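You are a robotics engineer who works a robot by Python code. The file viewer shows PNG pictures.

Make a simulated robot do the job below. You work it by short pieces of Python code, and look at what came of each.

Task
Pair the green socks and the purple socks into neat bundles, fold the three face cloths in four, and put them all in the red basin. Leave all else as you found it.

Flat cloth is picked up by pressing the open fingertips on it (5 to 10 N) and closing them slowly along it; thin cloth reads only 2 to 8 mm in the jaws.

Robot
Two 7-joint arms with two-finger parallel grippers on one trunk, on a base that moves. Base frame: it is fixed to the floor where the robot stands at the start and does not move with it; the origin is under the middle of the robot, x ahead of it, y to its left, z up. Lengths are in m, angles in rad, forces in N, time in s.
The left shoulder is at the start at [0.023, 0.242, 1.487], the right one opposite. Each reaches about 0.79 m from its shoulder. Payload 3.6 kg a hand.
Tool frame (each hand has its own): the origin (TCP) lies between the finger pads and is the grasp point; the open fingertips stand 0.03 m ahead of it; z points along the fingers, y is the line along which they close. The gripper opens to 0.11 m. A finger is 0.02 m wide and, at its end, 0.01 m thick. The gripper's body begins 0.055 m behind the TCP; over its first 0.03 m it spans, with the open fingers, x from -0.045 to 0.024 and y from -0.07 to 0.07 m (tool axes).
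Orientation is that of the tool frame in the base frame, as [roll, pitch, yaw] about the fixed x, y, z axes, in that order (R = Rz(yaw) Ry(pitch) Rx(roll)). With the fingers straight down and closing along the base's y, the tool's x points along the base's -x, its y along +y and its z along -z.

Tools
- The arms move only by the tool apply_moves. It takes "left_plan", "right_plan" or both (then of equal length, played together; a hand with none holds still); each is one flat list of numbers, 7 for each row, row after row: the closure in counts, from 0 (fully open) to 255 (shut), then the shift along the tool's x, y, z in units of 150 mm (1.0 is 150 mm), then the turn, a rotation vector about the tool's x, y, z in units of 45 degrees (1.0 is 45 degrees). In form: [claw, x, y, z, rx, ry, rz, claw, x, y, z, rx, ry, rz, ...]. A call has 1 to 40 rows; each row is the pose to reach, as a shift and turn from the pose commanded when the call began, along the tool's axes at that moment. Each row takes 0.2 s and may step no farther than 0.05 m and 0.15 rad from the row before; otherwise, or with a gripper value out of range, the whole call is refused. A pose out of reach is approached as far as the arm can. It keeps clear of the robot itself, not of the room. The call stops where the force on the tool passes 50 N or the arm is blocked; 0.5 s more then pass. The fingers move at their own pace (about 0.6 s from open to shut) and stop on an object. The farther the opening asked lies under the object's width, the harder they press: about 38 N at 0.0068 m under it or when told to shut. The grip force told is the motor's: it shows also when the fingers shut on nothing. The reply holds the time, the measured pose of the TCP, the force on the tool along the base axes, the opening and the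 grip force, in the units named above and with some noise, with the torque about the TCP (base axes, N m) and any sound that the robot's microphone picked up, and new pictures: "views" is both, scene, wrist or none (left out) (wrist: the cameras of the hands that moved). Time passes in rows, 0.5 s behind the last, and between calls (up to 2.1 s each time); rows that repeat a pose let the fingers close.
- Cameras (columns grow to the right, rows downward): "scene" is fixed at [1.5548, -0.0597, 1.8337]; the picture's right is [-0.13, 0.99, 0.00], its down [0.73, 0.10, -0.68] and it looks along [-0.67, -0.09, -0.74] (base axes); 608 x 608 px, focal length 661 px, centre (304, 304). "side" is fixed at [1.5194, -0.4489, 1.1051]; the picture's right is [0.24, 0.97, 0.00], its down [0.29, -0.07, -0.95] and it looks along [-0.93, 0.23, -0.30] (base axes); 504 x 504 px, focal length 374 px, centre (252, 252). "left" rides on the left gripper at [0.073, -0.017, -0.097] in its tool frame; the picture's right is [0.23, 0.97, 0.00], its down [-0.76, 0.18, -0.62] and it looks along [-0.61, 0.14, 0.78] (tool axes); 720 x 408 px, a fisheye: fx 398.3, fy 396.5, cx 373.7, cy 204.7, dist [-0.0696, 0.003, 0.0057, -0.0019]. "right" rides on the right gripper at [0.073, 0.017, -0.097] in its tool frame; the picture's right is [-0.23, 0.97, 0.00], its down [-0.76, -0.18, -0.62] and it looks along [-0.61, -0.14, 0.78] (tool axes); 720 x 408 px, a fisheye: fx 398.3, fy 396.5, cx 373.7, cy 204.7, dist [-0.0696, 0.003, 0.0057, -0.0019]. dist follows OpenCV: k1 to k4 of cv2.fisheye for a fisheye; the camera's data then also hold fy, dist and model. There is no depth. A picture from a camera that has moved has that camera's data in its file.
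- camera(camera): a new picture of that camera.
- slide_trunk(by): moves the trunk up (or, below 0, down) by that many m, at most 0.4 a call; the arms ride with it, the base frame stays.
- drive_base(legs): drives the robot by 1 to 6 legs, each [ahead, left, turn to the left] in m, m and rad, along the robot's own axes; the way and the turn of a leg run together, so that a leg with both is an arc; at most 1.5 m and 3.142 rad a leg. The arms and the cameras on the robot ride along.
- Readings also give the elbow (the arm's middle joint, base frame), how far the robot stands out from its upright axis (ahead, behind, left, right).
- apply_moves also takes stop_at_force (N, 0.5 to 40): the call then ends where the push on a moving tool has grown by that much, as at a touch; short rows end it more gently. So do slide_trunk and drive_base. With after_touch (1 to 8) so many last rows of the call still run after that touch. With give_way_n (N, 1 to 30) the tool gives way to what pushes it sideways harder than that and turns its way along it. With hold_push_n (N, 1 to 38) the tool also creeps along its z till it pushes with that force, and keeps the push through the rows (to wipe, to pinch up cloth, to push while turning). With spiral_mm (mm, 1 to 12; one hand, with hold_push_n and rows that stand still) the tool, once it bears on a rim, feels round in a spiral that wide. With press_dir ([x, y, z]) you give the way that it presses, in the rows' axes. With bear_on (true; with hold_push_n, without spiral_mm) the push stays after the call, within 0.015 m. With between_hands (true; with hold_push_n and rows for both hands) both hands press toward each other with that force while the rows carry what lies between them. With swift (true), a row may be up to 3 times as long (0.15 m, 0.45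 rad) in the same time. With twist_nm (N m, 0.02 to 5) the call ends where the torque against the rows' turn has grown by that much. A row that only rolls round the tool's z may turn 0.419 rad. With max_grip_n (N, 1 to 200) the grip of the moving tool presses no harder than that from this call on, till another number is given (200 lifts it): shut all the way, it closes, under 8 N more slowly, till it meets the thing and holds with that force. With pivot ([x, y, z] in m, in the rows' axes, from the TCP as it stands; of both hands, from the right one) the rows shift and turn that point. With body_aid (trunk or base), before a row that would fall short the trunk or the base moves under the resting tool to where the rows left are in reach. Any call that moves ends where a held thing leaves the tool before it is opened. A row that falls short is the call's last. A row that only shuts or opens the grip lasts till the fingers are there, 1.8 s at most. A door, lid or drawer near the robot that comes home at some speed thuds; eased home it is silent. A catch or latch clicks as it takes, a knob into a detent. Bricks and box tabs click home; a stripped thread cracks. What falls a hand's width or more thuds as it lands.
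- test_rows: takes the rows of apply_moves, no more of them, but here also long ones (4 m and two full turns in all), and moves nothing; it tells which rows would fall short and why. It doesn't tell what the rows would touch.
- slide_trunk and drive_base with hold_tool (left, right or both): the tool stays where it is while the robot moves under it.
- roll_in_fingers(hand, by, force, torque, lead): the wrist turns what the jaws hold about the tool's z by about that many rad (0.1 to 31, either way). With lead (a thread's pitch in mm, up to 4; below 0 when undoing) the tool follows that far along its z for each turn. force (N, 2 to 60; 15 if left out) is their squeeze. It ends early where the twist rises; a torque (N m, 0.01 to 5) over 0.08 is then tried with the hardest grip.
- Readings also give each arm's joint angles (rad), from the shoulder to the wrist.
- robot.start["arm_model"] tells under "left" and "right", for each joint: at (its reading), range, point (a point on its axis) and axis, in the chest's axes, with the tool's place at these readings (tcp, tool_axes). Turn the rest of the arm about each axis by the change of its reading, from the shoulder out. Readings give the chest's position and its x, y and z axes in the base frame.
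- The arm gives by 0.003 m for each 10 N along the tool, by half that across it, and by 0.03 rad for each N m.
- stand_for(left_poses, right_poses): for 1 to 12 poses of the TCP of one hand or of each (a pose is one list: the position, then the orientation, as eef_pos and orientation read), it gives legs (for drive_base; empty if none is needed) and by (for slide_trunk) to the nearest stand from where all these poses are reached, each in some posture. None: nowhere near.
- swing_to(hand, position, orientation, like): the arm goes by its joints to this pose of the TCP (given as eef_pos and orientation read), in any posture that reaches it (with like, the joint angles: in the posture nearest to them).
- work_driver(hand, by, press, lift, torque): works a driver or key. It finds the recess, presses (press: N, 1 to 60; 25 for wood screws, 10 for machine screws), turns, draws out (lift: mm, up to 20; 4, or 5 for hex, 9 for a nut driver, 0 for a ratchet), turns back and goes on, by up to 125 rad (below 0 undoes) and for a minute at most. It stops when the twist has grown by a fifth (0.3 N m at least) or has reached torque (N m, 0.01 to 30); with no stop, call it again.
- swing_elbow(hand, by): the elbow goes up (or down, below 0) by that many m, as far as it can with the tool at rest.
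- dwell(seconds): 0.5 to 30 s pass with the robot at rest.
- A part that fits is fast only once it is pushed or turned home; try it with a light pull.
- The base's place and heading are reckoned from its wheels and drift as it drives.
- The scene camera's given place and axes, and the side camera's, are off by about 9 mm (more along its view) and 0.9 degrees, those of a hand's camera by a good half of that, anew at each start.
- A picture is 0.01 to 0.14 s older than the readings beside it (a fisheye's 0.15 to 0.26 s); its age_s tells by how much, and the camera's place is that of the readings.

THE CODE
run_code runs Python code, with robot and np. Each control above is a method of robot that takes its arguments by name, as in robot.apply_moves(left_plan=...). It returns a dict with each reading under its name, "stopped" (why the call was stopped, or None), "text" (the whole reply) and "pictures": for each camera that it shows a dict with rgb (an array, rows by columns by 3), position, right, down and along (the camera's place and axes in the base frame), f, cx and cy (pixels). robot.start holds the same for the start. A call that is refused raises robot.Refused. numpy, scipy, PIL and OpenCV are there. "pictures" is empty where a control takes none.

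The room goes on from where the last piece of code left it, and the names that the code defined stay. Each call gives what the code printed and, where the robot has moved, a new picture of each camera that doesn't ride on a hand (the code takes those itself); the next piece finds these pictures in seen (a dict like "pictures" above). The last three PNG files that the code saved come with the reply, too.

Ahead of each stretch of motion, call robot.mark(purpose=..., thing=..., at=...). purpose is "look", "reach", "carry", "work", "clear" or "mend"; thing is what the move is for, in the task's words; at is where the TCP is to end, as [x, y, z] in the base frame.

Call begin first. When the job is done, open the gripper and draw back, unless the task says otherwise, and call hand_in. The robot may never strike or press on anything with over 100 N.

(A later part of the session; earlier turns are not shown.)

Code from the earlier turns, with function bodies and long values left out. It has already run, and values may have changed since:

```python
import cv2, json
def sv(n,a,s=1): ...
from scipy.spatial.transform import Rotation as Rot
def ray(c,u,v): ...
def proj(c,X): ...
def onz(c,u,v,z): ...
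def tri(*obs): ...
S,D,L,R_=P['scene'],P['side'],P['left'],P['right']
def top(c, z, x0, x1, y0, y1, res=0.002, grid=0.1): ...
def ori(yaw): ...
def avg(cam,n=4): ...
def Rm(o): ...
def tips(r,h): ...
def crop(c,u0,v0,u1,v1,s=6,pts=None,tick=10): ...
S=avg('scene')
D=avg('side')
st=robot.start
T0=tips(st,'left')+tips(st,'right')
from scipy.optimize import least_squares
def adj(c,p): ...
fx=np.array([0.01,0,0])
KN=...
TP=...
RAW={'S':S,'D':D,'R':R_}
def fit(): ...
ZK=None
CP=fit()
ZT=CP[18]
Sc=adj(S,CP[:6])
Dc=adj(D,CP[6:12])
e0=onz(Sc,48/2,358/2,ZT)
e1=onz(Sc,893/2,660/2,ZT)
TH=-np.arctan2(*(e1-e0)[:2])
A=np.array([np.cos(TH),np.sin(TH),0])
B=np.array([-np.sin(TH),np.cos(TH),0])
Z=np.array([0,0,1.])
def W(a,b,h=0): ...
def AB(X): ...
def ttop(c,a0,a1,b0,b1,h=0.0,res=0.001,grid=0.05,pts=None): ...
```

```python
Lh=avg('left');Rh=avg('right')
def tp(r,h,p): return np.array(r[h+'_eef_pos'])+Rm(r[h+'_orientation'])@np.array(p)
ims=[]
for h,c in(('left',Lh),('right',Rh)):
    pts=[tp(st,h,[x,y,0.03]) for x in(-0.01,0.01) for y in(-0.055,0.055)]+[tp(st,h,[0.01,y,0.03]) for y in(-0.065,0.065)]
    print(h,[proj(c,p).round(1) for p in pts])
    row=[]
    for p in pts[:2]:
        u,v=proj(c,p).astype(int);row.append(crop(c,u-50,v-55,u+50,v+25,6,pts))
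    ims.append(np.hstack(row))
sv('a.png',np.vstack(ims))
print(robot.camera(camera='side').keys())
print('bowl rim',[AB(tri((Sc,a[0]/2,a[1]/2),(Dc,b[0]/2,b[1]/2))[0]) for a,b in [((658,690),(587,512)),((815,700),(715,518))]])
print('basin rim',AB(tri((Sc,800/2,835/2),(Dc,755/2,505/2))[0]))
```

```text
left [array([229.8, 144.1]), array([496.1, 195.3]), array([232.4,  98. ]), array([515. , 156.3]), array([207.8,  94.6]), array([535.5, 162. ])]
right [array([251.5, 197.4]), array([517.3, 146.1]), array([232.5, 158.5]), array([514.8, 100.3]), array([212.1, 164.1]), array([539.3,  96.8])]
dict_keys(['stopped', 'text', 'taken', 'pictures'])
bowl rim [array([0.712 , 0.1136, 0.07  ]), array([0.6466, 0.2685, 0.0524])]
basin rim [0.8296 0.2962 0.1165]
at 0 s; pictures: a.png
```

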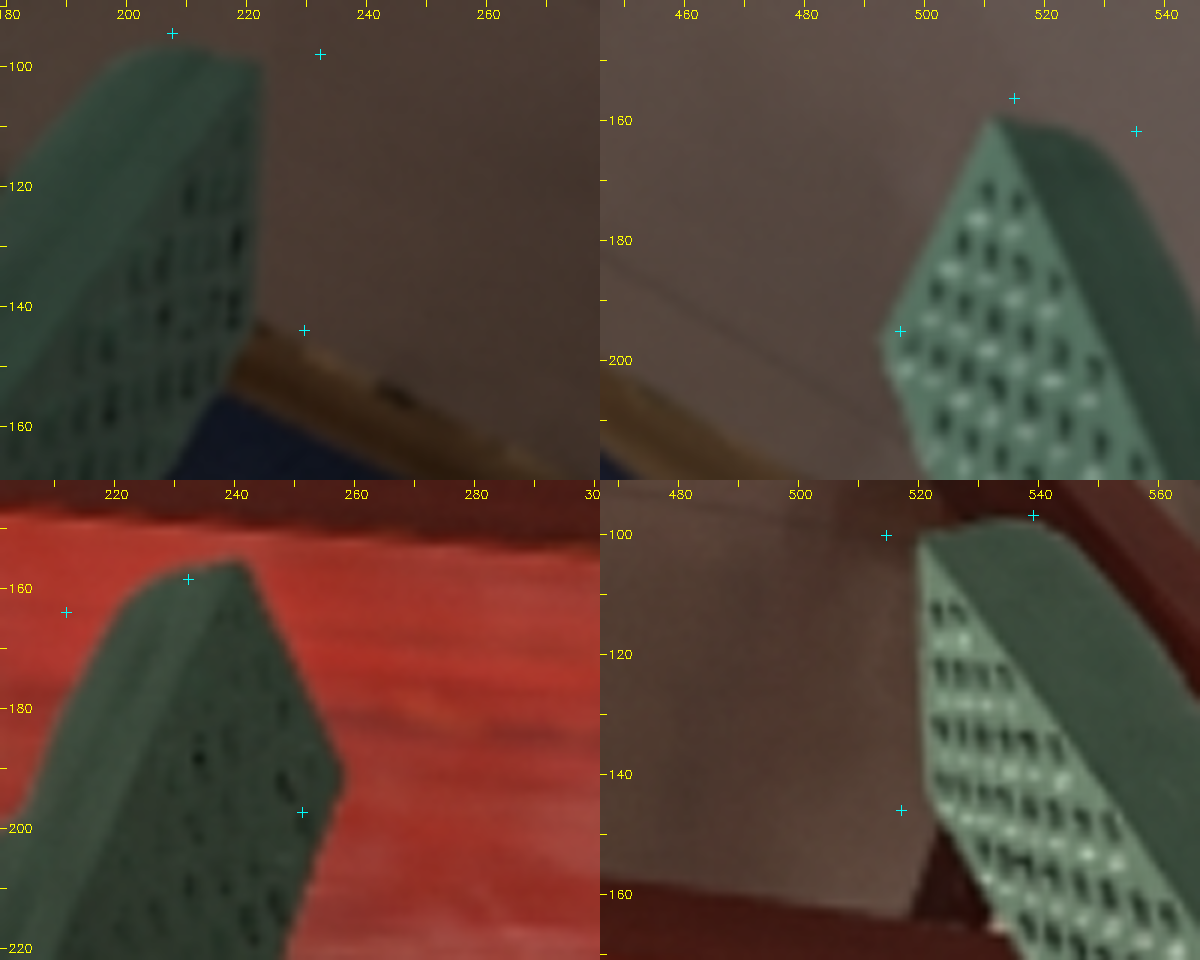

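```python
import pickle
HOBS={'left':[(220.5,143),(493,196),(222.5,99.5),(511.3,159.5)],'right':[(258.5,191.5),(521.5,144),(241,154.5),(520,101)]}
HP={}
def hadj(c,p):  # correction in the camera's own axes
    M=np.stack([c['right'],c['down'],c['along']],1)
    return adj(c,np.r_[M@p[:3],M@p[3:]])
for h,c in(('left',Lh),('right',Rh)):
    pts=np.array([tp(st,h,[x,y,0.03]) for x in(-0.01,0.01) for y in(-0.055,0.055)])
    o=least_squares(lambda p:np.r_[((proj(hadj(c,p),pts)-np.array(HOBS[h]))/1.2).ravel(),p[:3]/0.0035,p[3:]/0.006],np.zeros(6))
    HP[h]=o.x;print(h,o.cost,o.x)
OFF=np.zeros(3) # told frame = Rz(OFF[2]) about the point OC, plus shift, of the start frame
OC=np.array([0.3,-0.2,0])
def drift(c):
    R=Rot.from_rotvec([0,0,OFF[2]]).as_matrix();c=dict(c)
    c['position']=R@(c['position']-OC)+OC+np.array([OFF[0],OFF[1],0])
    for k in('right','down','along'): c[k]=R@c[k]
    return c
def cam(n,k=3):
    c=avg(n,k)
    if n=='scene': return drift(adj(c,CP[:6]))
    if n=='side': return drift(adj(c,CP[6:12]))
    return hadj(c,HP[n])
from scipy.interpolate import PchipInterpolator
from scipy.spatial.transform import RotationSpline, Slerp
RB=Rot.from_rotvec([0,0,TH])
def O(yaw=0,lean=0,ld=0):
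    """fingers down, yaw deg from the table's a axis (0: closing along b, camera toward the robot); the hand leans by lean deg toward table direction ld deg"""
    R=Rot.from_euler('xyz',[np.pi,0,np.pi+np.radians(yaw)])
    d=np.array([np.cos(np.radians(ld)),np.sin(np.radians(ld)),0])
    return RB*Rot.from_rotvec(np.cross(Z,d)*np.radians(lean))*R
def cl(w): return float(np.clip(255*(1-w/0.11),0,255))
def K(a,b,h,yaw=0,lean=0,ld=0,w=None):
    """key: the fingertips' middle at table (a,b,h)"""
    R=O(yaw,lean,ld);return (W(a,b,h)-R.apply([0,0,0.03]),R,w)
CUR={};GW={'left':0.11,'right':0.11};LAST=st
def sync(r):
    global LAST;LAST=r
    for h in('left','right'): CUR[h]=(np.array(r[h+'_eef_pos']),Rot.from_euler('xyz',r[h+'_orientation']))
sync(st)
def tip(h,r=None):
    r=r or LAST;return AB(tp(r,h,[0,0,0.03]))
def show(r):
    print('t',r['time'],'stopped',r['stopped'])
    for h in('left','right'):
        print(' ',h,'tip',tip(h,r).round(3),'F',np.round(r[h+'_ft_force'],1),'w',r[h+'_width'],'g',r[h+'_gripper_force'],'q',np.round(r[h+'_joint angles'],2),'elb',AB(r[h+'_elbow']).round(2))
    known=('time','left_','right_','trunk travel','robot x','stands out','chest')
    for l in r['text'].split('\n'):
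        if not l.startswith(known): print('  |',l)
def dense(h,keys,start=None,w0=None):
    p0,R0=start or CUR[h];ks=[(p0,R0,GW[h] if w0 is None else w0)]
    for k in keys: ks.append((k[0],k[1],ks[-1][2] if k[2] is None else k[2]))
    n=len(ks);t=np.linspace(0,n-1,(n-1)*60+1)
    P=PchipInterpolator(np.arange(n),np.array([[k[0]@A,k[0]@B,k[0][2]] for k in ks]))(t)
    P=P[:,:1]*A+P[:,1:2]*B+P[:,2:]*Z
    Rs=Slerp(np.arange(n),Rot.concatenate([k[1] for k in ks]))(t)
    w=np.interp(t,np.arange(n),[k[2] for k in ks])
    return P,Rs,w
def plan(left=None,right=None,v=0.04,om=0.13,ease=True,nmin=1):
    D_={h:dense(h,k) for h,k in(('left',left),('right',right)) if k}
    c=None
    for P,Rs,w in D_.values():
        d=np.maximum(np.linalg.norm(np.diff(P,axis=0),axis=1)/v,(Rs[:-1].inv()*Rs[1:]).magnitude()/om)
        d=np.maximum(d,np.abs(np.diff(w))/0.04)
        c=d if c is None else np.maximum(c,d)
    s=np.r_[0,np.cumsum(c+1e-9)]
    n=max(nmin,int(np.ceil(s[-1]+(0.9 if ease and s[-1]>1.5 else 0))))
    st_=np.ones(n)
    if ease and n>2: st_[0]=0.6;st_[-1]=0.5
    ss=np.cumsum(st_)/st_.sum()*s[-1];idx=np.interp(ss,s,np.arange(len(s)))
    out={}
    for h,(P,Rs,w) in D_.items():
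        i=np.arange(len(s));sl=Slerp(i,Rs)(np.clip(idx,0,len(s)-1))
        out[h]=[(np.array([np.interp(x,i,P[:,j]) for j in range(3)]),sl[m],float(np.interp(x,i,w))) for m,x in enumerate(idx)]
    return out
def rows(h,poses):
    p0,R0=CUR[h];o=[]
    for p,R,w in poses: o+=[cl(w)]+list(R0.inv().apply(p-p0)/0.15)+list((R0.inv()*R).as_rotvec()/(np.pi/4))
    return [float(x) for x in o]
def play(pl,quiet=False,**kw):
    n=len(next(iter(pl.values())));m=int(np.ceil(n/40));sz=int(np.ceil(n/m))
    for i in range(0,n,sz):
        r=robot.apply_moves(**{h+'_plan':rows(h,p[i:i+sz]) for h,p in pl.items()},**kw)
        old=dict(CUR);sync(r)
        for h in('left','right'):
            if h in pl:
                p,R,w=pl[h][i:i+sz][-1];GW[h]=w;e=np.linalg.norm(p-CUR[h][0]);er=(R.inv()*CUR[h][1]).magnitude()
                if not r['stopped'] and 'hold_push_n' not in kw and (e>0.006 or er>0.04): print('OFF',h,round(e,4),round(er,3))
        if r['stopped']: break
    if not quiet: show(r)
    return r
def go(left=None,right=None,v=0.04,om=0.13,quiet=False,nmin=1,**kw): return play(plan(left,right,v,om,nmin=nmin),quiet,**kw)
def test(left=None,right=None):
    pl=plan(left,right,0.06,0.2)
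    for h,p in pl.items():
        if len(p)>40: pl[h]=[p[int(i)] for i in np.linspace(0,len(p)-1,40)]
    print(robot.test_rows(**{h+'_plan':rows(h,p) for h,p in pl.items()})['text'])
def mark(purpose,thing,k): robot.mark(purpose=purpose,thing=thing,at=[float(x) for x in np.round(k[0] if isinstance(k,tuple) else k,3)])
def leg(a,b,hd=None):
    x,y,t=LAST['robot x, y, heading'];hd=TH if hd is None else hd
    d=Rot.from_rotvec([0,0,-t]).apply(W(a,b)-[x,y,0])[:2];q=hd-t
    if abs(q)>1e-4:
        V=np.array([[np.sin(q)/q,-(1-np.cos(q))/q],[(1-np.cos(q))/q,np.sin(q)/q]]);d=np.linalg.solve(V,d)
    return [float(d[0]),float(d[1]),float(q)]
# own arm model, for planning
AM=st['arm_model']
def fk(h,q):
    m=AM[h];R=np.eye(3);t=np.zeros(3);el=None
    for i in range(7):
        Ri=Rot.from_rotvec(np.array(m['axis'][i])/np.linalg.norm(m['axis'][i])*(q[i]-m['at'][i])).as_matrix();pt=np.array(m['point'][i])
        if i==3: el=R@pt+t
        t=t+R@(pt-Ri@pt);R=R@Ri
    return R@np.array(m['tcp'])+t,R@np.array(m['tool_axes']).T,el
def ik(h,key,q0,base,zc):
    Rb=Rot.from_rotvec([0,0,base[2] if len(base)>2 else TH]);o=W(base[0],base[1]);o[2]=zc
    p=Rb.inv().apply(key[0]-o);Rt=Rb.inv()*key[1];rg=np.array(AM[h]['range'])
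    def f(q):
        x,R,_=fk(h,q);return np.r_[(x-p)*10,(Rt.inv()*Rot.from_matrix(R)).as_rotvec()*2,(q-q0)*0.01]
    s=least_squares(f,np.clip(q0,rg[:,0]+0.051,rg[:,1]-0.051),bounds=(rg[:,0]+0.05,rg[:,1]-0.05),xtol=1e-5,ftol=1e-6)
    e=f(s.x);return s.x,np.linalg.norm(e[:3])/10,np.linalg.norm(e[3:6])/2
def chk(h,keys,base,zc,q=None):
    q=np.array(LAST[h+'_joint angles'] if q is None else q)
    for k in keys:
        q,e,er=ik(h,k,q,base,zc);print(h,q.round(2),'err %.3f %.2f'%(e,er),'elb',fk(h,q)[2].round(2))
print(fk('left',st['left_joint angles'])[:2])
base=(0.31,-0.07);zc=1.207
chk('left',[K(0.6,0.05,0.15,0),K(0.62,0.055,0.1,-40),K(0.645,0.058,0,-79),K(0.68,0.05,0.12,-35,10,90),K(0.71,0.04,0.15,0,15,90),K(0.74,0.04,0.13,40,25,90),K(0.78,0.05,0.03,78,35,78)],base,zc)
chk('right',[K(0.58,-0.2,0.15,0),K(0.58,-0.19,0.1,25),K(0.578,-0.178,0,48),K(0.65,-0.17,0.12,0,10,-90),K(0.71,-0.17,0.15,-45,15,-90),K(0.77,-0.17,0.13,-95,25,-90),K(0.83,-0.18,0.03,-138,35,-60)],base,zc)
```

```text
left 4.775879491059719 [ 0.0026 -0.001   0.003  -0.0013  0.0009 -0.0029]
right 3.075630036017335 [-0.0027  0.0012 -0.0024 -0.0023  0.0004 -0.0073]
(array([ 0.2803, -0.0247, -0.5296]), array([[-1.    ,  0.0003,  0.0024],
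       [ 0.0003,  1.    ,  0.0028],
       [-0.0024,  0.0028, -1.    ]]))
left [ 0.96  0.63 -1.3   2.25  1.91 -2.23  2.3 ] err 0.000 0.00 elb [ 0.25  0.4  -0.15]
left [ 0.79  0.61 -1.23  2.11  1.72 -2.18  1.4 ] err 0.000 0.00 elb [ 0.22  0.4  -0.18]
left [ 0.68  0.55 -1.29  1.8   1.38 -1.83  0.36] err 0.000 0.00 elb [ 0.2   0.38 -0.21]
left [ 0.91  0.66 -1.21  1.96  1.73 -1.85  1.14] err 0.000 0.00 elb [ 0.23  0.41 -0.15]
left [ 0.99  0.66 -1.18  1.88  1.81 -1.78  1.66] err 0.000 0.00 elb [ 0.25  0.41 -0.13]
left [ 0.91  0.67 -1.12  1.72  1.8  -1.55  2.04] err 0.000 0.00 elb [ 0.23  0.42 -0.15]
left [ 0.83  0.47 -1.07  1.09  1.98 -1.46  2.13] err 0.000 0.00 elb [ 0.24  0.36 -0.19]
right [ 0.99  0.68 -1.36  2.33  1.89 -2.17  2.32] err 0.000 0.00 elb [ 0.24 -0.42 -0.14]
right [ 0.83  0.64 -1.36  2.23  1.69 -2.13  1.78] err 0.000 0.00 elb [ 0.22 -0.4  -0.18]
right [ 0.68  0.57 -1.46  1.99  1.32 -1.84  1.13] err 0.000 0.00 elb [ 0.2  -0.39 -0.21]
right [ 0.95  0.65 -1.3   2.05  1.69 -1.82  1.87] err 0.000 0.00 elb [ 0.24 -0.41 -0.15]
right [ 1.04  0.64 -1.25  1.87  1.81 -1.73  2.45] err 0.000 0.00 elb [ 0.25 -0.41 -0.13]
right [ 1.01  0.61 -1.2   1.58  1.84 -1.51  2.93] err 0.000 0.00 elb [ 0.26 -0.4  -0.14]
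right [ 1.09  0.05 -1.07  0.2   2.1  -1.71  2.93] err 0.010 0.04 elb [ 0.3  -0.23 -0.13]
at 0 s; pictures: none, as the robot has not moved
```

```python
mark('reach','green socks',W(0.59,-0.095,0.22))
lg=leg(0.30,-0.07);print(lg)
r=robot.drive_base(legs=[lg]);sync(r);print(r['text'])
if not r['stopped']:
    r=robot.slide_trunk(by=-0.27,hold_tool='both');sync(r);print(r['text'])
show(r)
S1=cam('scene');D1=cam('side')
def tipsf(r): 
    return [t+np.array([0.01,0,0]) for h in('left','right') for t in tips(r,h)]
def tipview(c,s=5):
    ims=[]
    for h in('right','left'):
        u,v=proj(c,tp(LAST,h,[0,0,0.02])).astype(int);u=np.clip(u,55,c['rgb'].shape[1]-55);v=np.clip(v,50,c['rgb'].shape[0]-30)
        w=LAST[h+'_width']
        ims.append(crop(c,u-55,v-50,u+55,v+30,s,[tp(LAST,h,[x,y*(w/2+0.004),0.03]) for x in(-0.01,0.01) for y in(-1,1)]))
    return np.hstack(ims)
sv('a.png',np.vstack([tipview(S1),tipview(D1)]))
```

```text
[0.2844197256609403, -0.11821149781534185, -0.33625716139288403]
time: 4.1
left_eef_pos: [0.5204, -0.2763, 0.955]
left_orientation: [3.138, -0.003, 2.813]
left_ft_force: [-0.2, 0.4, 0.0]
left_torque: [-0.05, -0.03, 0.01]
left_width: 0.1099
left_gripper_force: 0.1
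left_joint angles: [0.267, -0.024, -1.011, 1.353, 0.789, -1.84, 1.564]
left_elbow: [0.442, -0.003, 1.19]
right_eef_pos: [0.4414, -0.6052, 0.9171]
right_orientation: [3.142, 0.009, 2.821]
right_ft_force: [0.2, 0.2, 0.1]
right_torque: [-0.02, 0.02, 0.0]
right_width: 0.1099
right_gripper_force: 0.0
right_joint angles: [0.044, 0.672, -0.501, 1.436, 1.049, -1.401, 0.709]
right_elbow: [0.181, -0.584, 1.2352]
trunk travel left (down, up): [-0.6, 0.163]
robot x, y, heading: [0.265, -0.161, -0.332]
stands out: [0.36, 0.32, 0.3, 0.5]
chest position: [0.2656, -0.1636, 1.4867]
chest axes: [[0.9468, -0.3218, -0.0067], [0.3218, 0.9468, -0.0003], [0.0065, -0.0019, 1.0]]
time: 5.9
left_eef_pos: [0.5207, -0.2767, 0.9552]
left_orientation: [3.138, -0.003, 2.813]
left_ft_force: [0.5, -0.7, -0.2]
left_torque: [0.09, 0.07, 0.01]
left_width: 0.1099
left_gripper_force: 0.1
left_joint angles: [0.215, -0.052, -0.904, 1.625, 0.929, -2.243, 1.73]
left_elbow: [0.4279, -0.0051, 1.113]
left hand out of reach, approached as far as the arm can: row 1
right_eef_pos: [0.4414, -0.6062, 0.9168]
right_orientation: [3.142, 0.009, 2.821]
right_ft_force: [0.1, -0.1, 0.0]
right_torque: [0.01, 0.0, 0.0]
right_width: 0.1099
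right_gripper_force: 0.0
right_joint angles: [0.003, 0.813, -0.445, 1.731, 1.201, -1.609, 0.904]
right_elbow: [0.1629, -0.615, 1.1899]
trunk travel left (down, up): [-0.528, 0.235]
robot x, y, heading: [0.265, -0.161, -0.332]
stands out: [0.37, 0.32, 0.3, 0.54]
chest position: [0.2705, -0.1659, 1.4141]
chest axes: [[0.9466, -0.3217, -0.0201], [0.3218, 0.9468, 0.0002], [0.019, -0.0066, 0.9998]]
t 5.9 stopped None
  left tip [ 0.583 -0.089  0.188] F [ 0.5 -0.7 -0.2] w 0.1099 g 0.1 q [ 0.22 -0.05 -0.9   1.62  0.93 -2.24  1.73] elb [0.41 0.14 0.38]
  right tip [ 0.617 -0.427  0.15 ] F [ 0.1 -0.1  0. ] w 0.1099 g 0.0 q [ 0.    0.81 -0.44  1.73  1.2  -1.61  0.9 ] elb [ 0.36 -0.53  0.45]
  | left hand out of reach, approached as far as the arm can: row 1
at 6 s; pictures: scene, side, a.png
```

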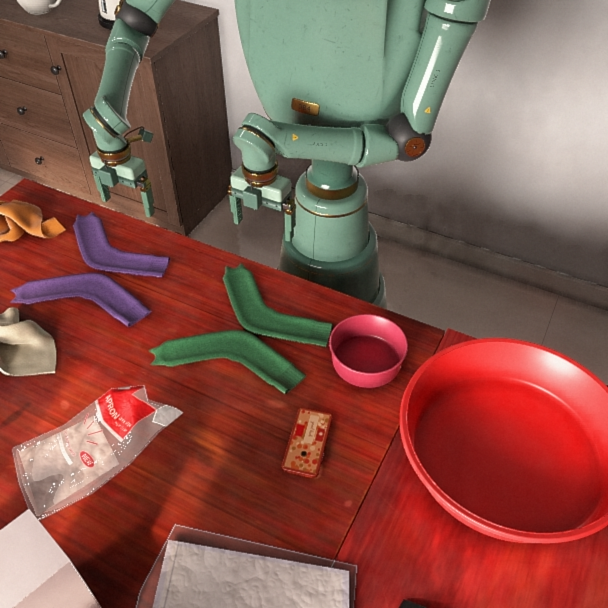

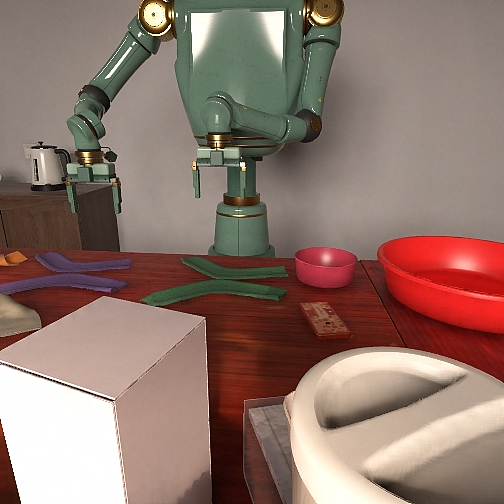

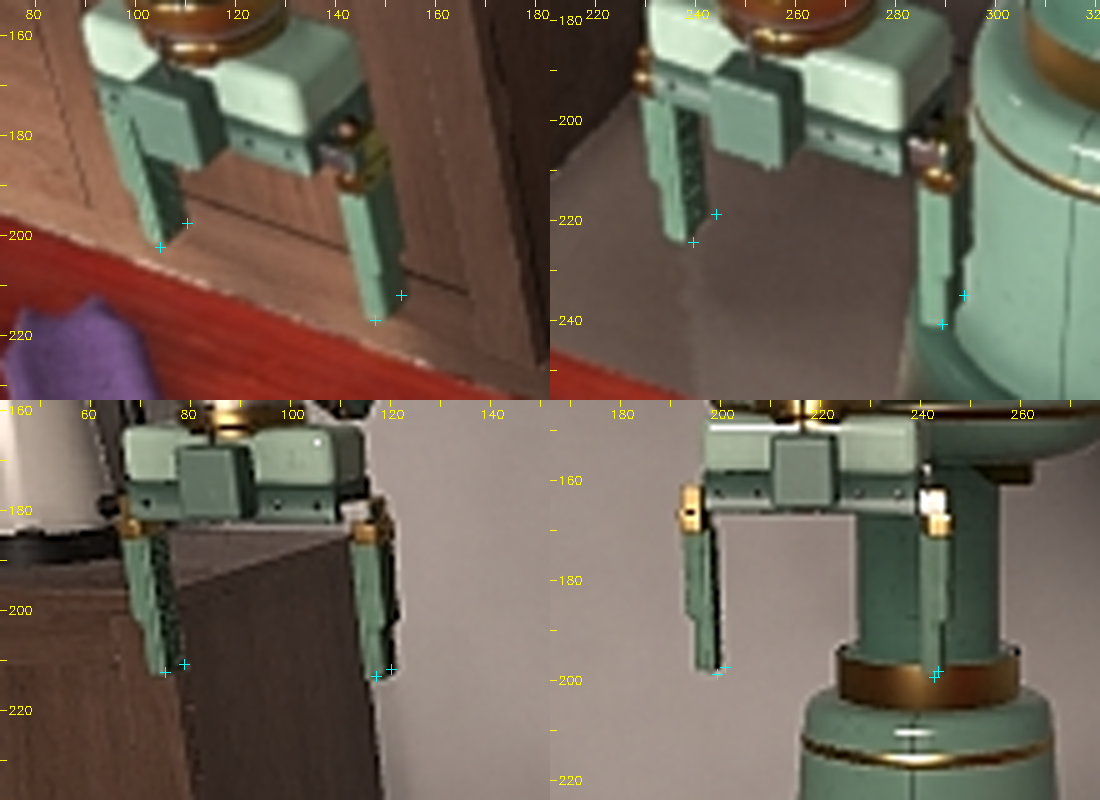

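```python
OFF[:2]=[0.001,0.002]
kl=K(0.629,0.052,0.265,-79,w=0.04);kr=K(0.571,-0.164,0.265,46,w=0.04)
test([kl],[kr])
mark('reach','green socks',K(0.629,0.052,0.07,-79))
r=go([kl],[kr])
r=robot.slide_trunk(by=-0.19);sync(r);show(r);print(r['chest position'],r['chest axes'],r['stands out'])
def hands(pts=None,s=1.6):
    global HL,HR
    HL=cam('left',2);HR=cam('right',2);ims=[]
    for c in(HL,HR):
        a=cv2.resize(c['rgb'][:330],None,fx=s,fy=s,interpolation=cv2.INTER_CUBIC)
        for X in (pts or []):
            u,v=proj(c,X);cv2.drawMarker(a,(int(u*s),int(v*s)),(0,255,255),cv2.MARKER_CROSS,10,1)
        ims.append(a)
    return np.vstack(ims)
def foot(h,hh=0.0):
    o=[]
    for y in(-1,1):
        for x in(-0.01,0.01):
            p=tp(LAST,h,[x,y*LAST[h+'_width']/2,0.03]);p[2]=ZT+hh;o.append(p)
    return o
sv('h.png',hands(foot('left')+foot('right')))
```

```text
every row is in reach
t 8.8 stopped None
  left tip [0.63  0.051 0.264] F [-0.2  0.3  0.2] w 0.0396 g 0.0 q [ 0.41  0.39 -0.84  1.98  1.55 -2.47  0.56] elb [0.46 0.27 0.41]
  right tip [ 0.572 -0.163  0.265] F [0.  0.  0.2] w 0.04 g 0.0 q [ 0.4   0.44 -1.01  2.14  1.55 -2.48  1.36] elb [ 0.46 -0.42  0.41]
  | left joints allow a turn about the tool's z of: [3.491, -2.443]
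  | right joints allow a turn about the tool's z of: [1.571, -4.363]
t 11.7 stopped None
  left tip [0.629 0.052 0.075] F [0.1 0.  0.1] w 0.0396 g 0.1 q [ 0.91  0.61 -1.39  2.1   1.54 -1.99  0.67] elb [0.56 0.33 0.3 ]
  right tip [ 0.572 -0.163  0.076] F [-0.1 -0.1  0.2] w 0.04 g 0.0 q [ 0.92  0.58 -1.55  2.24  1.49 -2.02  1.5 ] elb [ 0.57 -0.45  0.29]
[0.3029, -0.1769, 1.2245] [[0.9405, -0.3196, -0.1156], [0.3218, 0.9468, 0.0], [0.1095, -0.0372, 0.9933]] [0.39, 0.32, 0.46, 0.45]
at 12 s; pictures: scene, side, h.png
```

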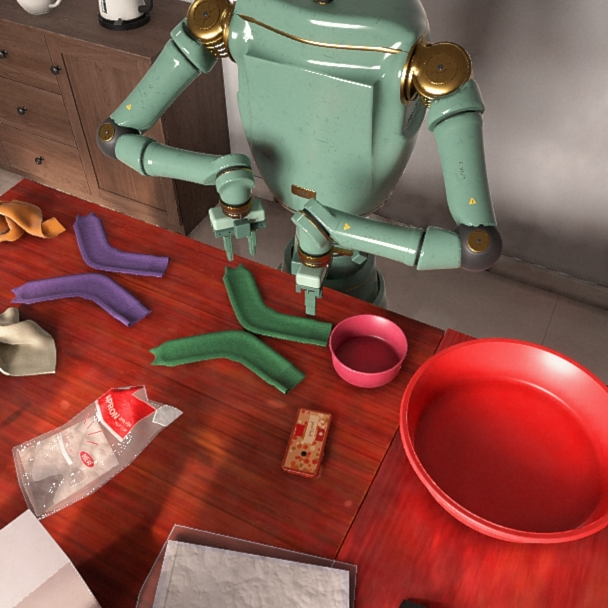

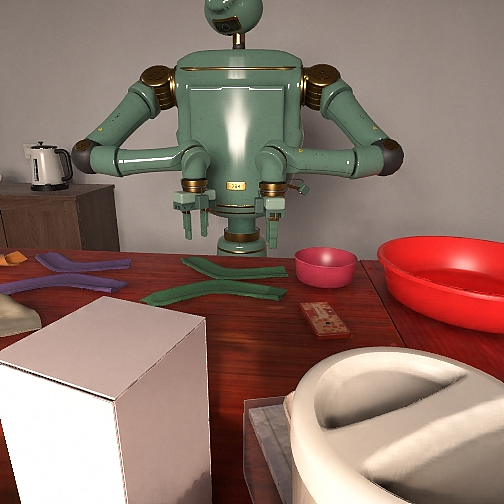

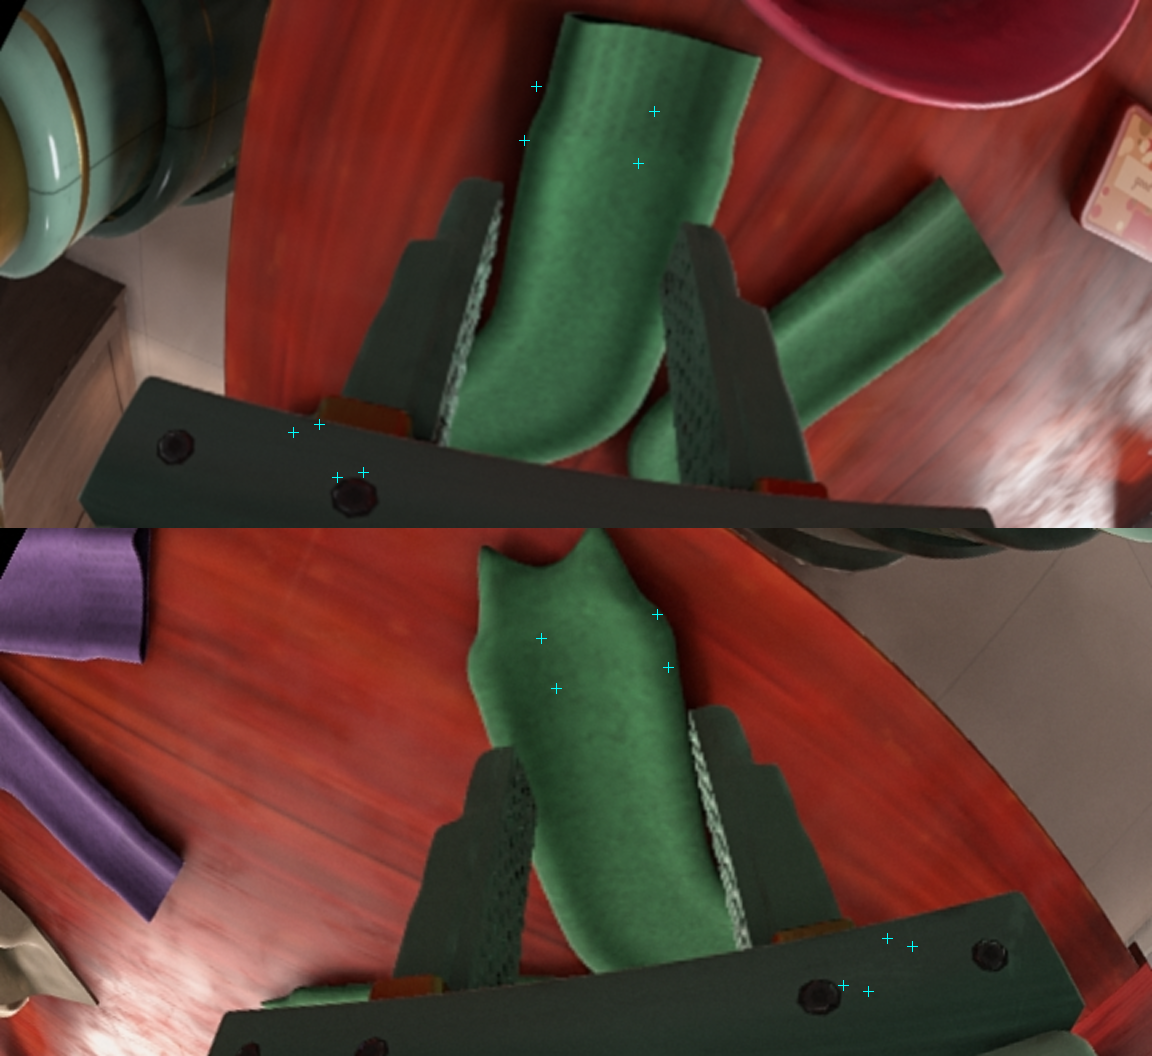

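```python
pts=[AB(p) for p in foot('left')+foot('right')]
sv('a.png',np.hstack([ttop(HL,0.52,0.86,-0.12,0.14,0.005,0.0005,0.02,pts),ttop(HR,0.52,0.86,-0.34,-0.06,0.005,0.0005,0.02,pts)]))
S1=cam('scene')
sv('b.png',ttop(S1,0.50,0.92,-0.3,0.16,0.005,0.0005,0.02,pts))
```

```text
at 12 s; pictures: a.png, b.png
```

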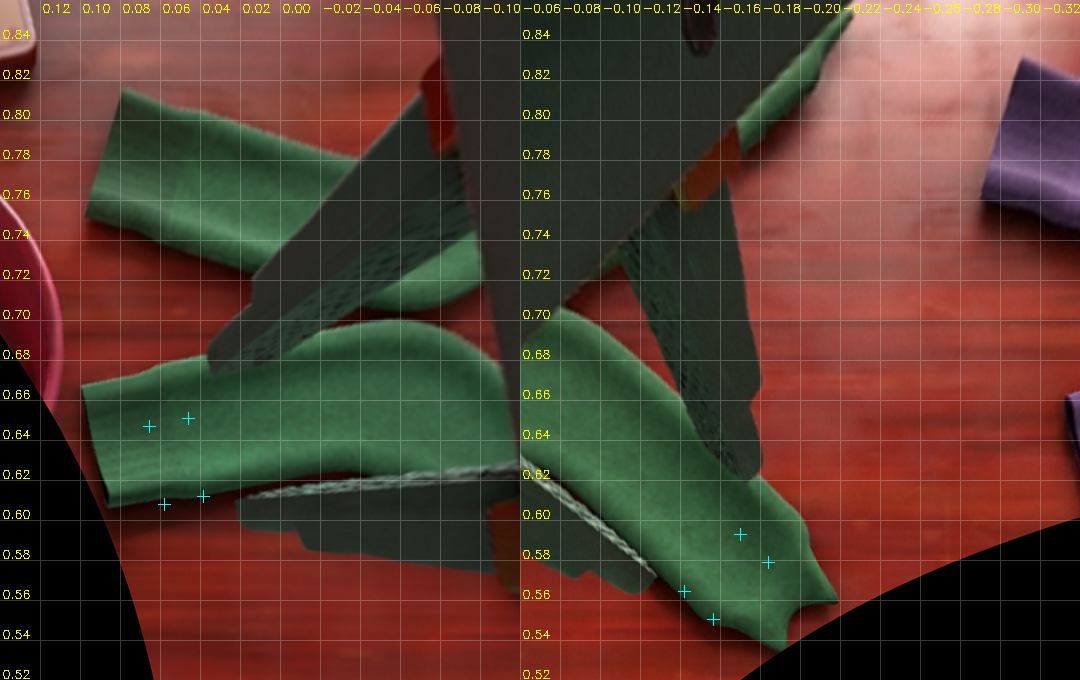

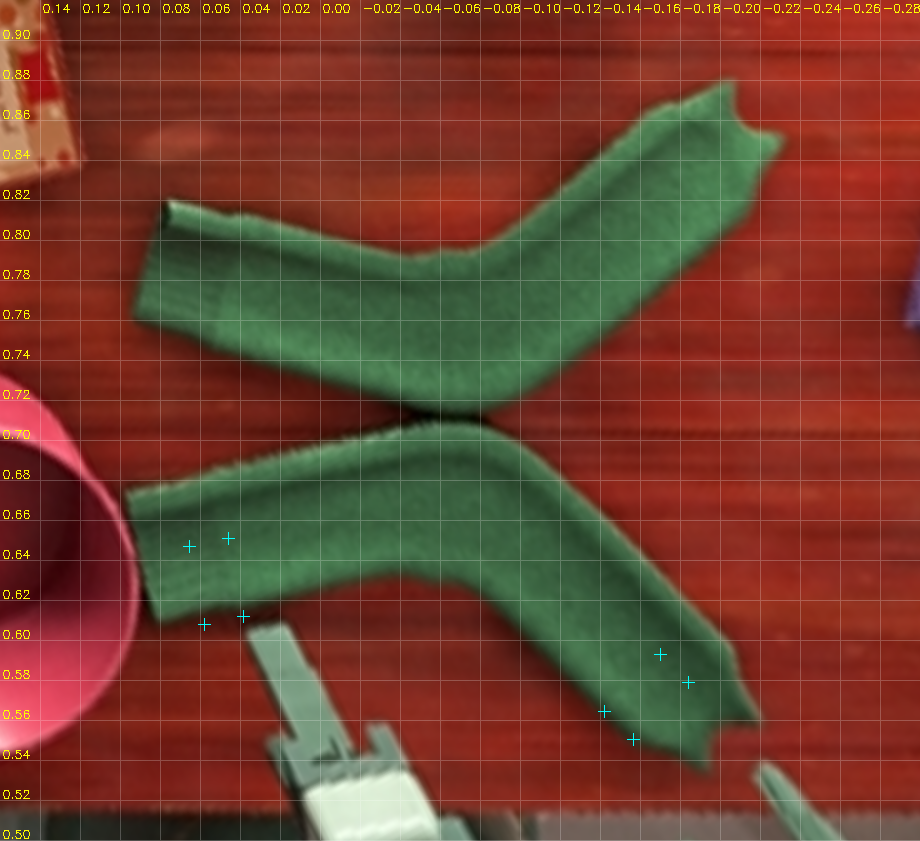

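```python
def still(hs,ws):
    return {h:[(CUR[h][0],CUR[h][1],w[h] if isinstance(w,dict) else w) for w in ws] for h in hs}
def pinch(hs,f=7,n0=3,step=0.008,**kw):
    n=int(np.ceil(max(GW[h] for h in hs)/step))
    ws=[{h:GW[h] for h in hs}]*n0+[{h:GW[h]*(1-(i+1)/n) for h in hs} for i in range(n)]+[0.0]*2
    return play(still(hs,ws),hold_push_n=f,**kw)
kl=K(0.622,0.055,0.012,-79);kr=K(0.565,-0.159,0.012,46)
mark('reach','green socks',K(0.622,0.055,0.0,-79))
r=go([K(0.623,0.055,0.04,-79),kl],[K(0.566,-0.160,0.04,46),kr],v=0.03)
r=pinch(['left','right'],max_grip_n=20)
sv('h.png',hands())
```

```text
t 13.1 stopped None
  left tip [0.622 0.055 0.011] F [ 0.2 -0.5 -0.1] w 0.0396 g 0.1 q [ 0.77  0.6  -1.41  1.96  1.32 -1.82  0.52] elb [0.53 0.33 0.27]
  right tip [ 0.565 -0.159  0.011] F [0.1 0.1 0.2] w 0.04 g 0.1 q [ 0.78  0.55 -1.57  2.08  1.26 -1.86  1.34] elb [ 0.54 -0.45  0.26]
  | left joints allow a turn about the tool's z of: [3.665, -3.142]
  | right joints allow a turn about the tool's z of: [1.745, -4.538]
t 22.1 stopped None
  left tip [0.622 0.055 0.003] F [ 1.2 -0.3  6.2] w 0.0033 g 20.5 q [ 0.76  0.59 -1.41  1.94  1.28 -1.8   0.5 ] elb [0.53 0.33 0.27]
  right tip [ 0.565 -0.159  0.007] F [-0.8 -0.9  6.8] w 0.0033 g 20.4 q [ 0.78  0.55 -1.57  2.06  1.25 -1.84  1.32] elb [ 0.54 -0.45  0.26]
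  | left joints allow a turn about the tool's z of: [3.665, -2.618]
  | right joints allow a turn about the tool's z of: [2.443, -4.712]
at 22 s; pictures: scene, side, h.png
```

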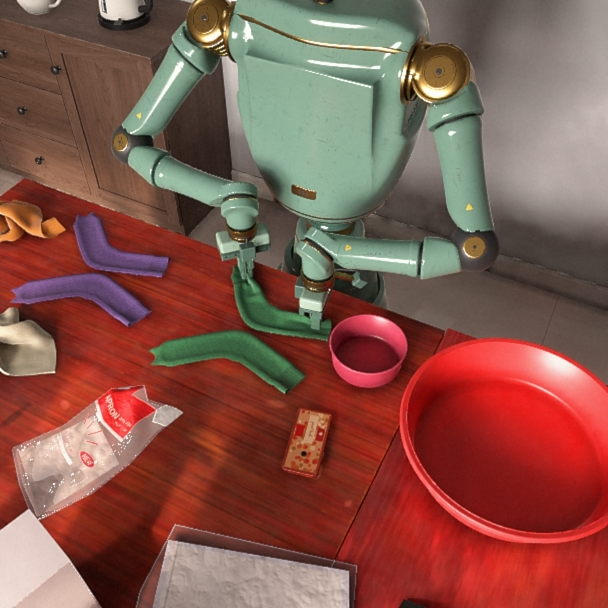

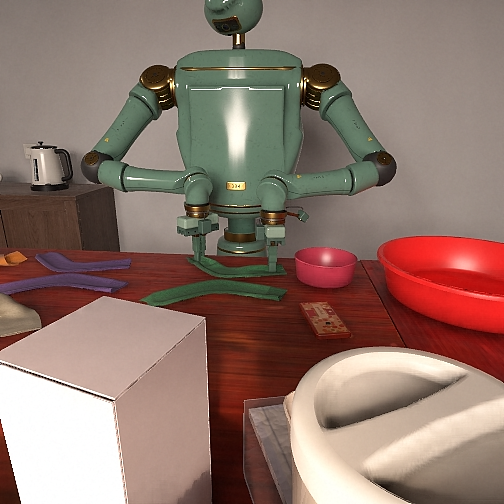

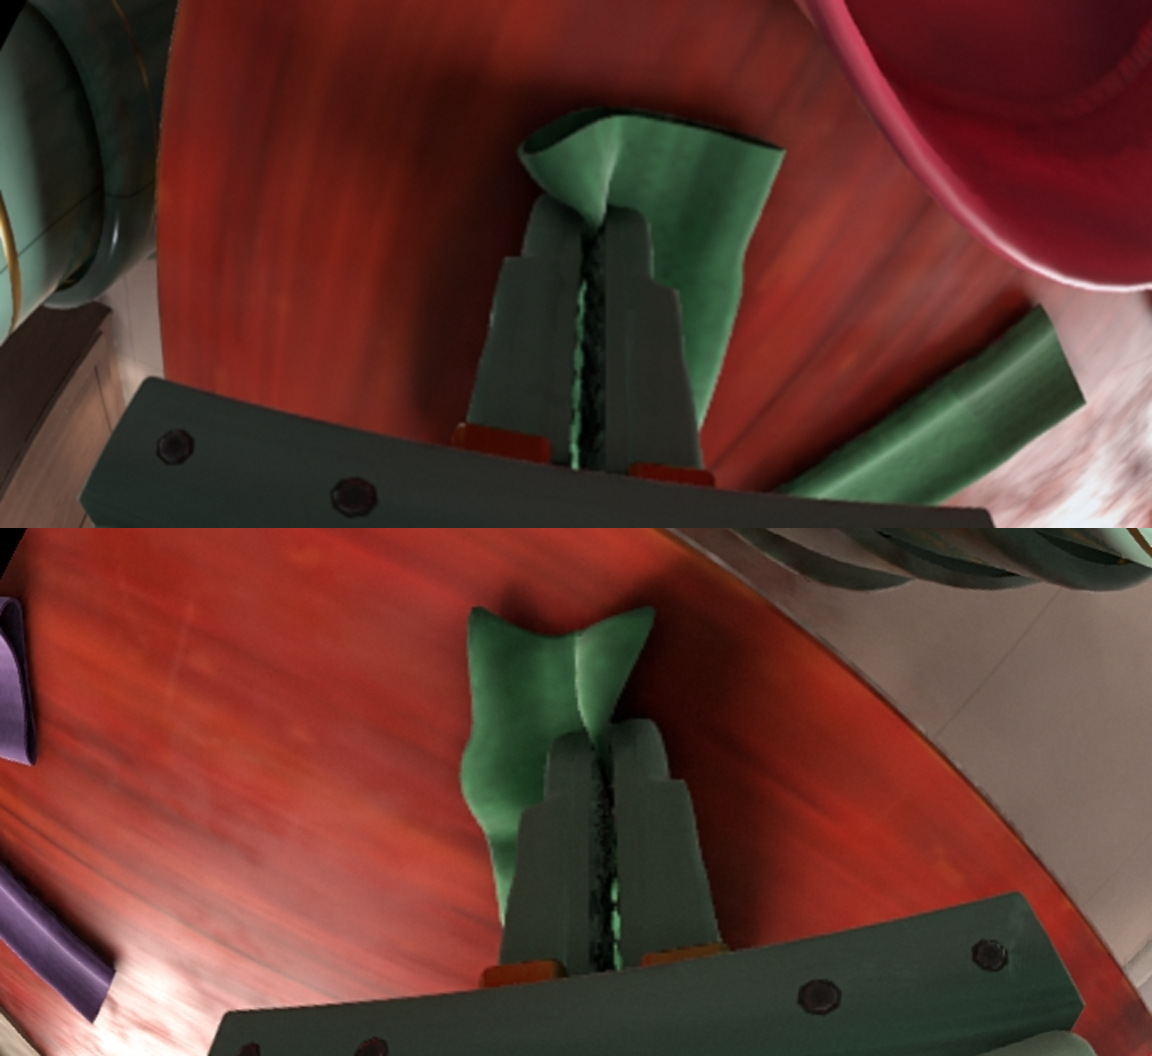

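```python
ZT=ZT+0.003
kl=[K(0.640,0.055,0.045,-82),K(0.675,0.055,0.075,-86),K(0.715,0.053,0.082,-90)]
kr=[K(0.59,-0.159,0.07,58,8,90),K(0.645,-0.159,0.122,74,15,90),K(0.715,-0.161,0.138,90,18,90)]
test(kl,kr)
mark('work','green socks',kl[-1])
r=go(kl,kr,v=0.025)
def views(a0=0.5,a1=0.95,b0=-0.35,b1=0.2,z=3):
    global S1,D1
    S1=cam('scene');D1=cam('side')
    out=[]
    for c,wd in((S1,900),(D1,900)):
        uv=proj(c,np.array([W(a,b,h) for a in(a0,a1) for b in(b0,b1) for h in(0,0.15)]))
        n=c['rgb'].shape[0];u0,v0=np.clip(uv.min(0),0,n).astype(int);u1,v1=np.clip(uv.max(0),0,n).astype(int)
        a=crop(c,u0,v0,u1,v1,wd/(u1-u0));out.append(cv2.resize(a,(wd,a.shape[0])))
    return np.vstack(out)
sv('v.png',views());sv('h.png',hands(s=1.3))
```

```text
every row is in reach
t 24.6 stopped None
  left tip [0.715 0.053 0.078] F [-0.1  0.   0.1] w 0.0033 g 20.4 q [ 1.01  0.54 -1.32  1.82  1.61 -1.94  0.25] elb [0.59 0.31 0.31]
  right tip [ 0.715 -0.161  0.135] F [-1.2  0.3  0.3] w 0.003 g 18.9 q [ 1.26  0.31 -1.51  1.74  2.03 -2.4   0.76] elb [ 0.65 -0.37  0.36]
  | left joints allow a turn about the tool's z of: [3.142, -2.618]
  | right joints allow a turn about the tool's z of: [2.443, -4.014]
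at 25 s; pictures: scene, side, v.png, h.png
```

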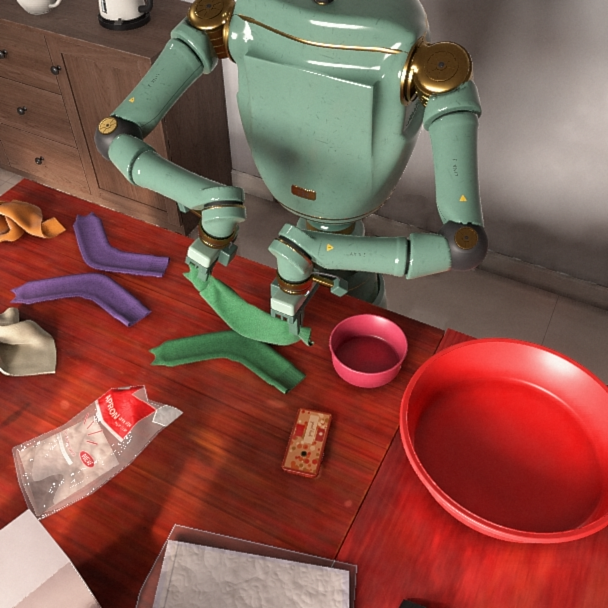

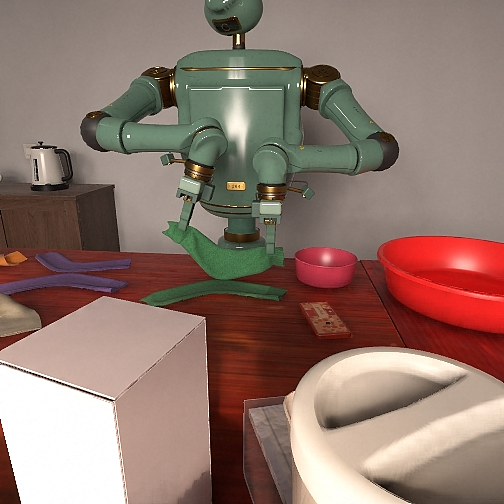

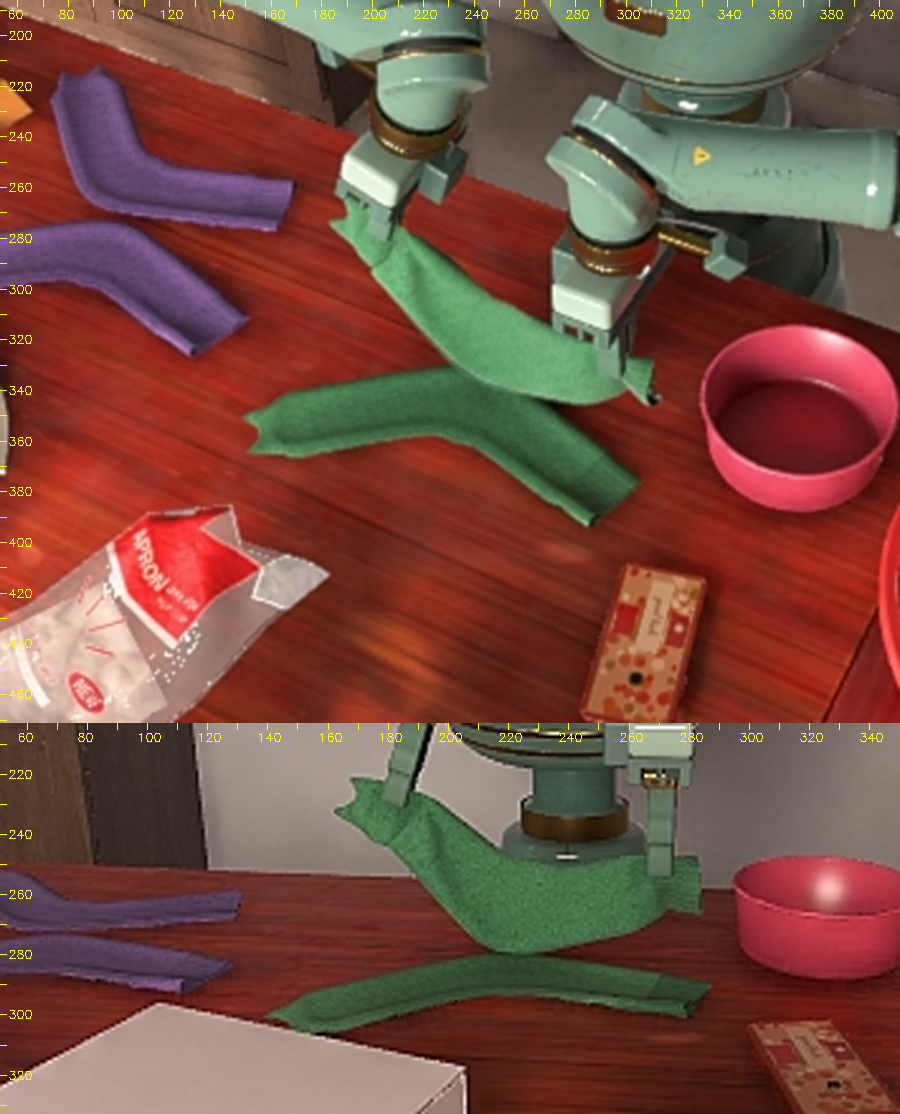

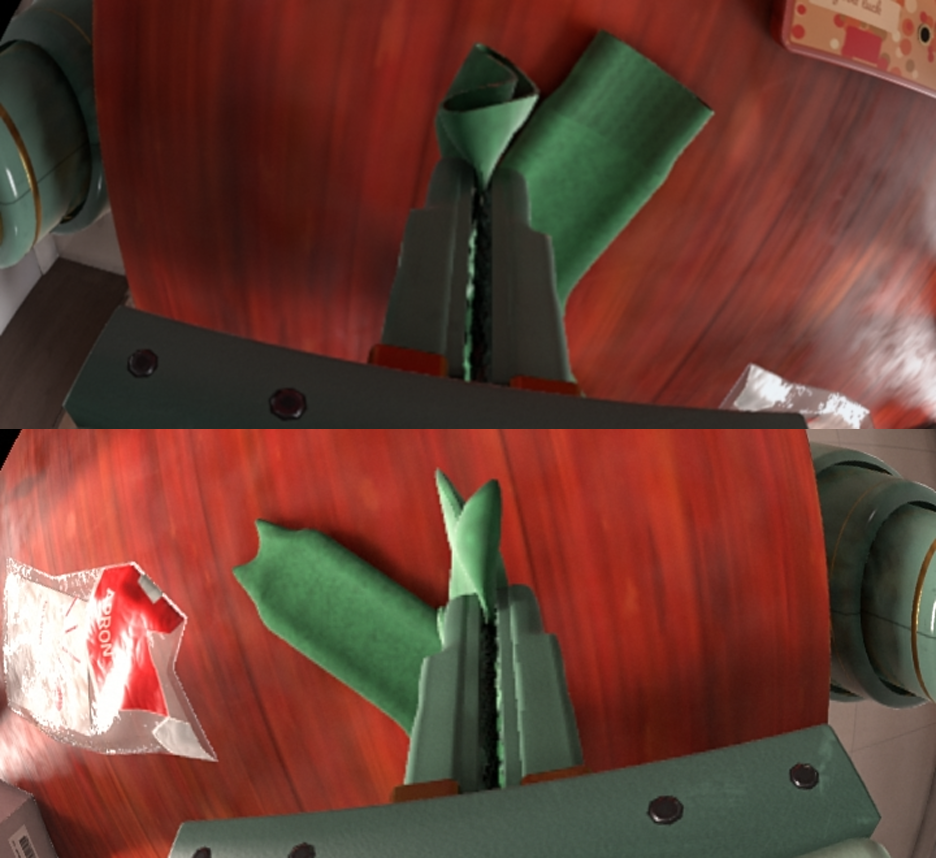

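```python
kl=[K(0.738,0.052,0.058,-94,8,-5),K(0.762,0.051,0.038,-98,18,-8),K(0.777,0.051,0.022,-101,25,-11)]
kr=[K(0.76,-0.168,0.105,102,14,70),K(0.808,-0.176,0.066,116,14,50),K(0.837,-0.184,0.024,130,15,40)]
test(kl,kr)
mark('carry','green socks',kl[-1])
r=go(kl,kr,v=0.02)
sv('v.png',views());sv('h.png',hands(s=1.3))
```

```text
every row is in reach
t 28.2 stopped None
  left tip [0.777 0.052 0.022] F [ 0.8 -0.3  0.6] w 0.0033 g 19.8 q [ 1.12  0.05 -1.27  0.66  1.88 -2.07 -0.48] elb [0.63 0.17 0.32]
  right tip [ 0.837 -0.183  0.024] F [-0.1  0.4  0.4] w 0.003 g 20.0 q [ 1.11 -0.02 -1.1   0.59  1.46 -1.94 -1.08] elb [ 0.63 -0.27  0.32]
  | left joints allow a turn about the tool's z of: [2.443, -3.491]
  | right joints allow a turn about the tool's z of: [4.014, -1.92]
at 28 s; pictures: scene, side, v.png, h.png
```

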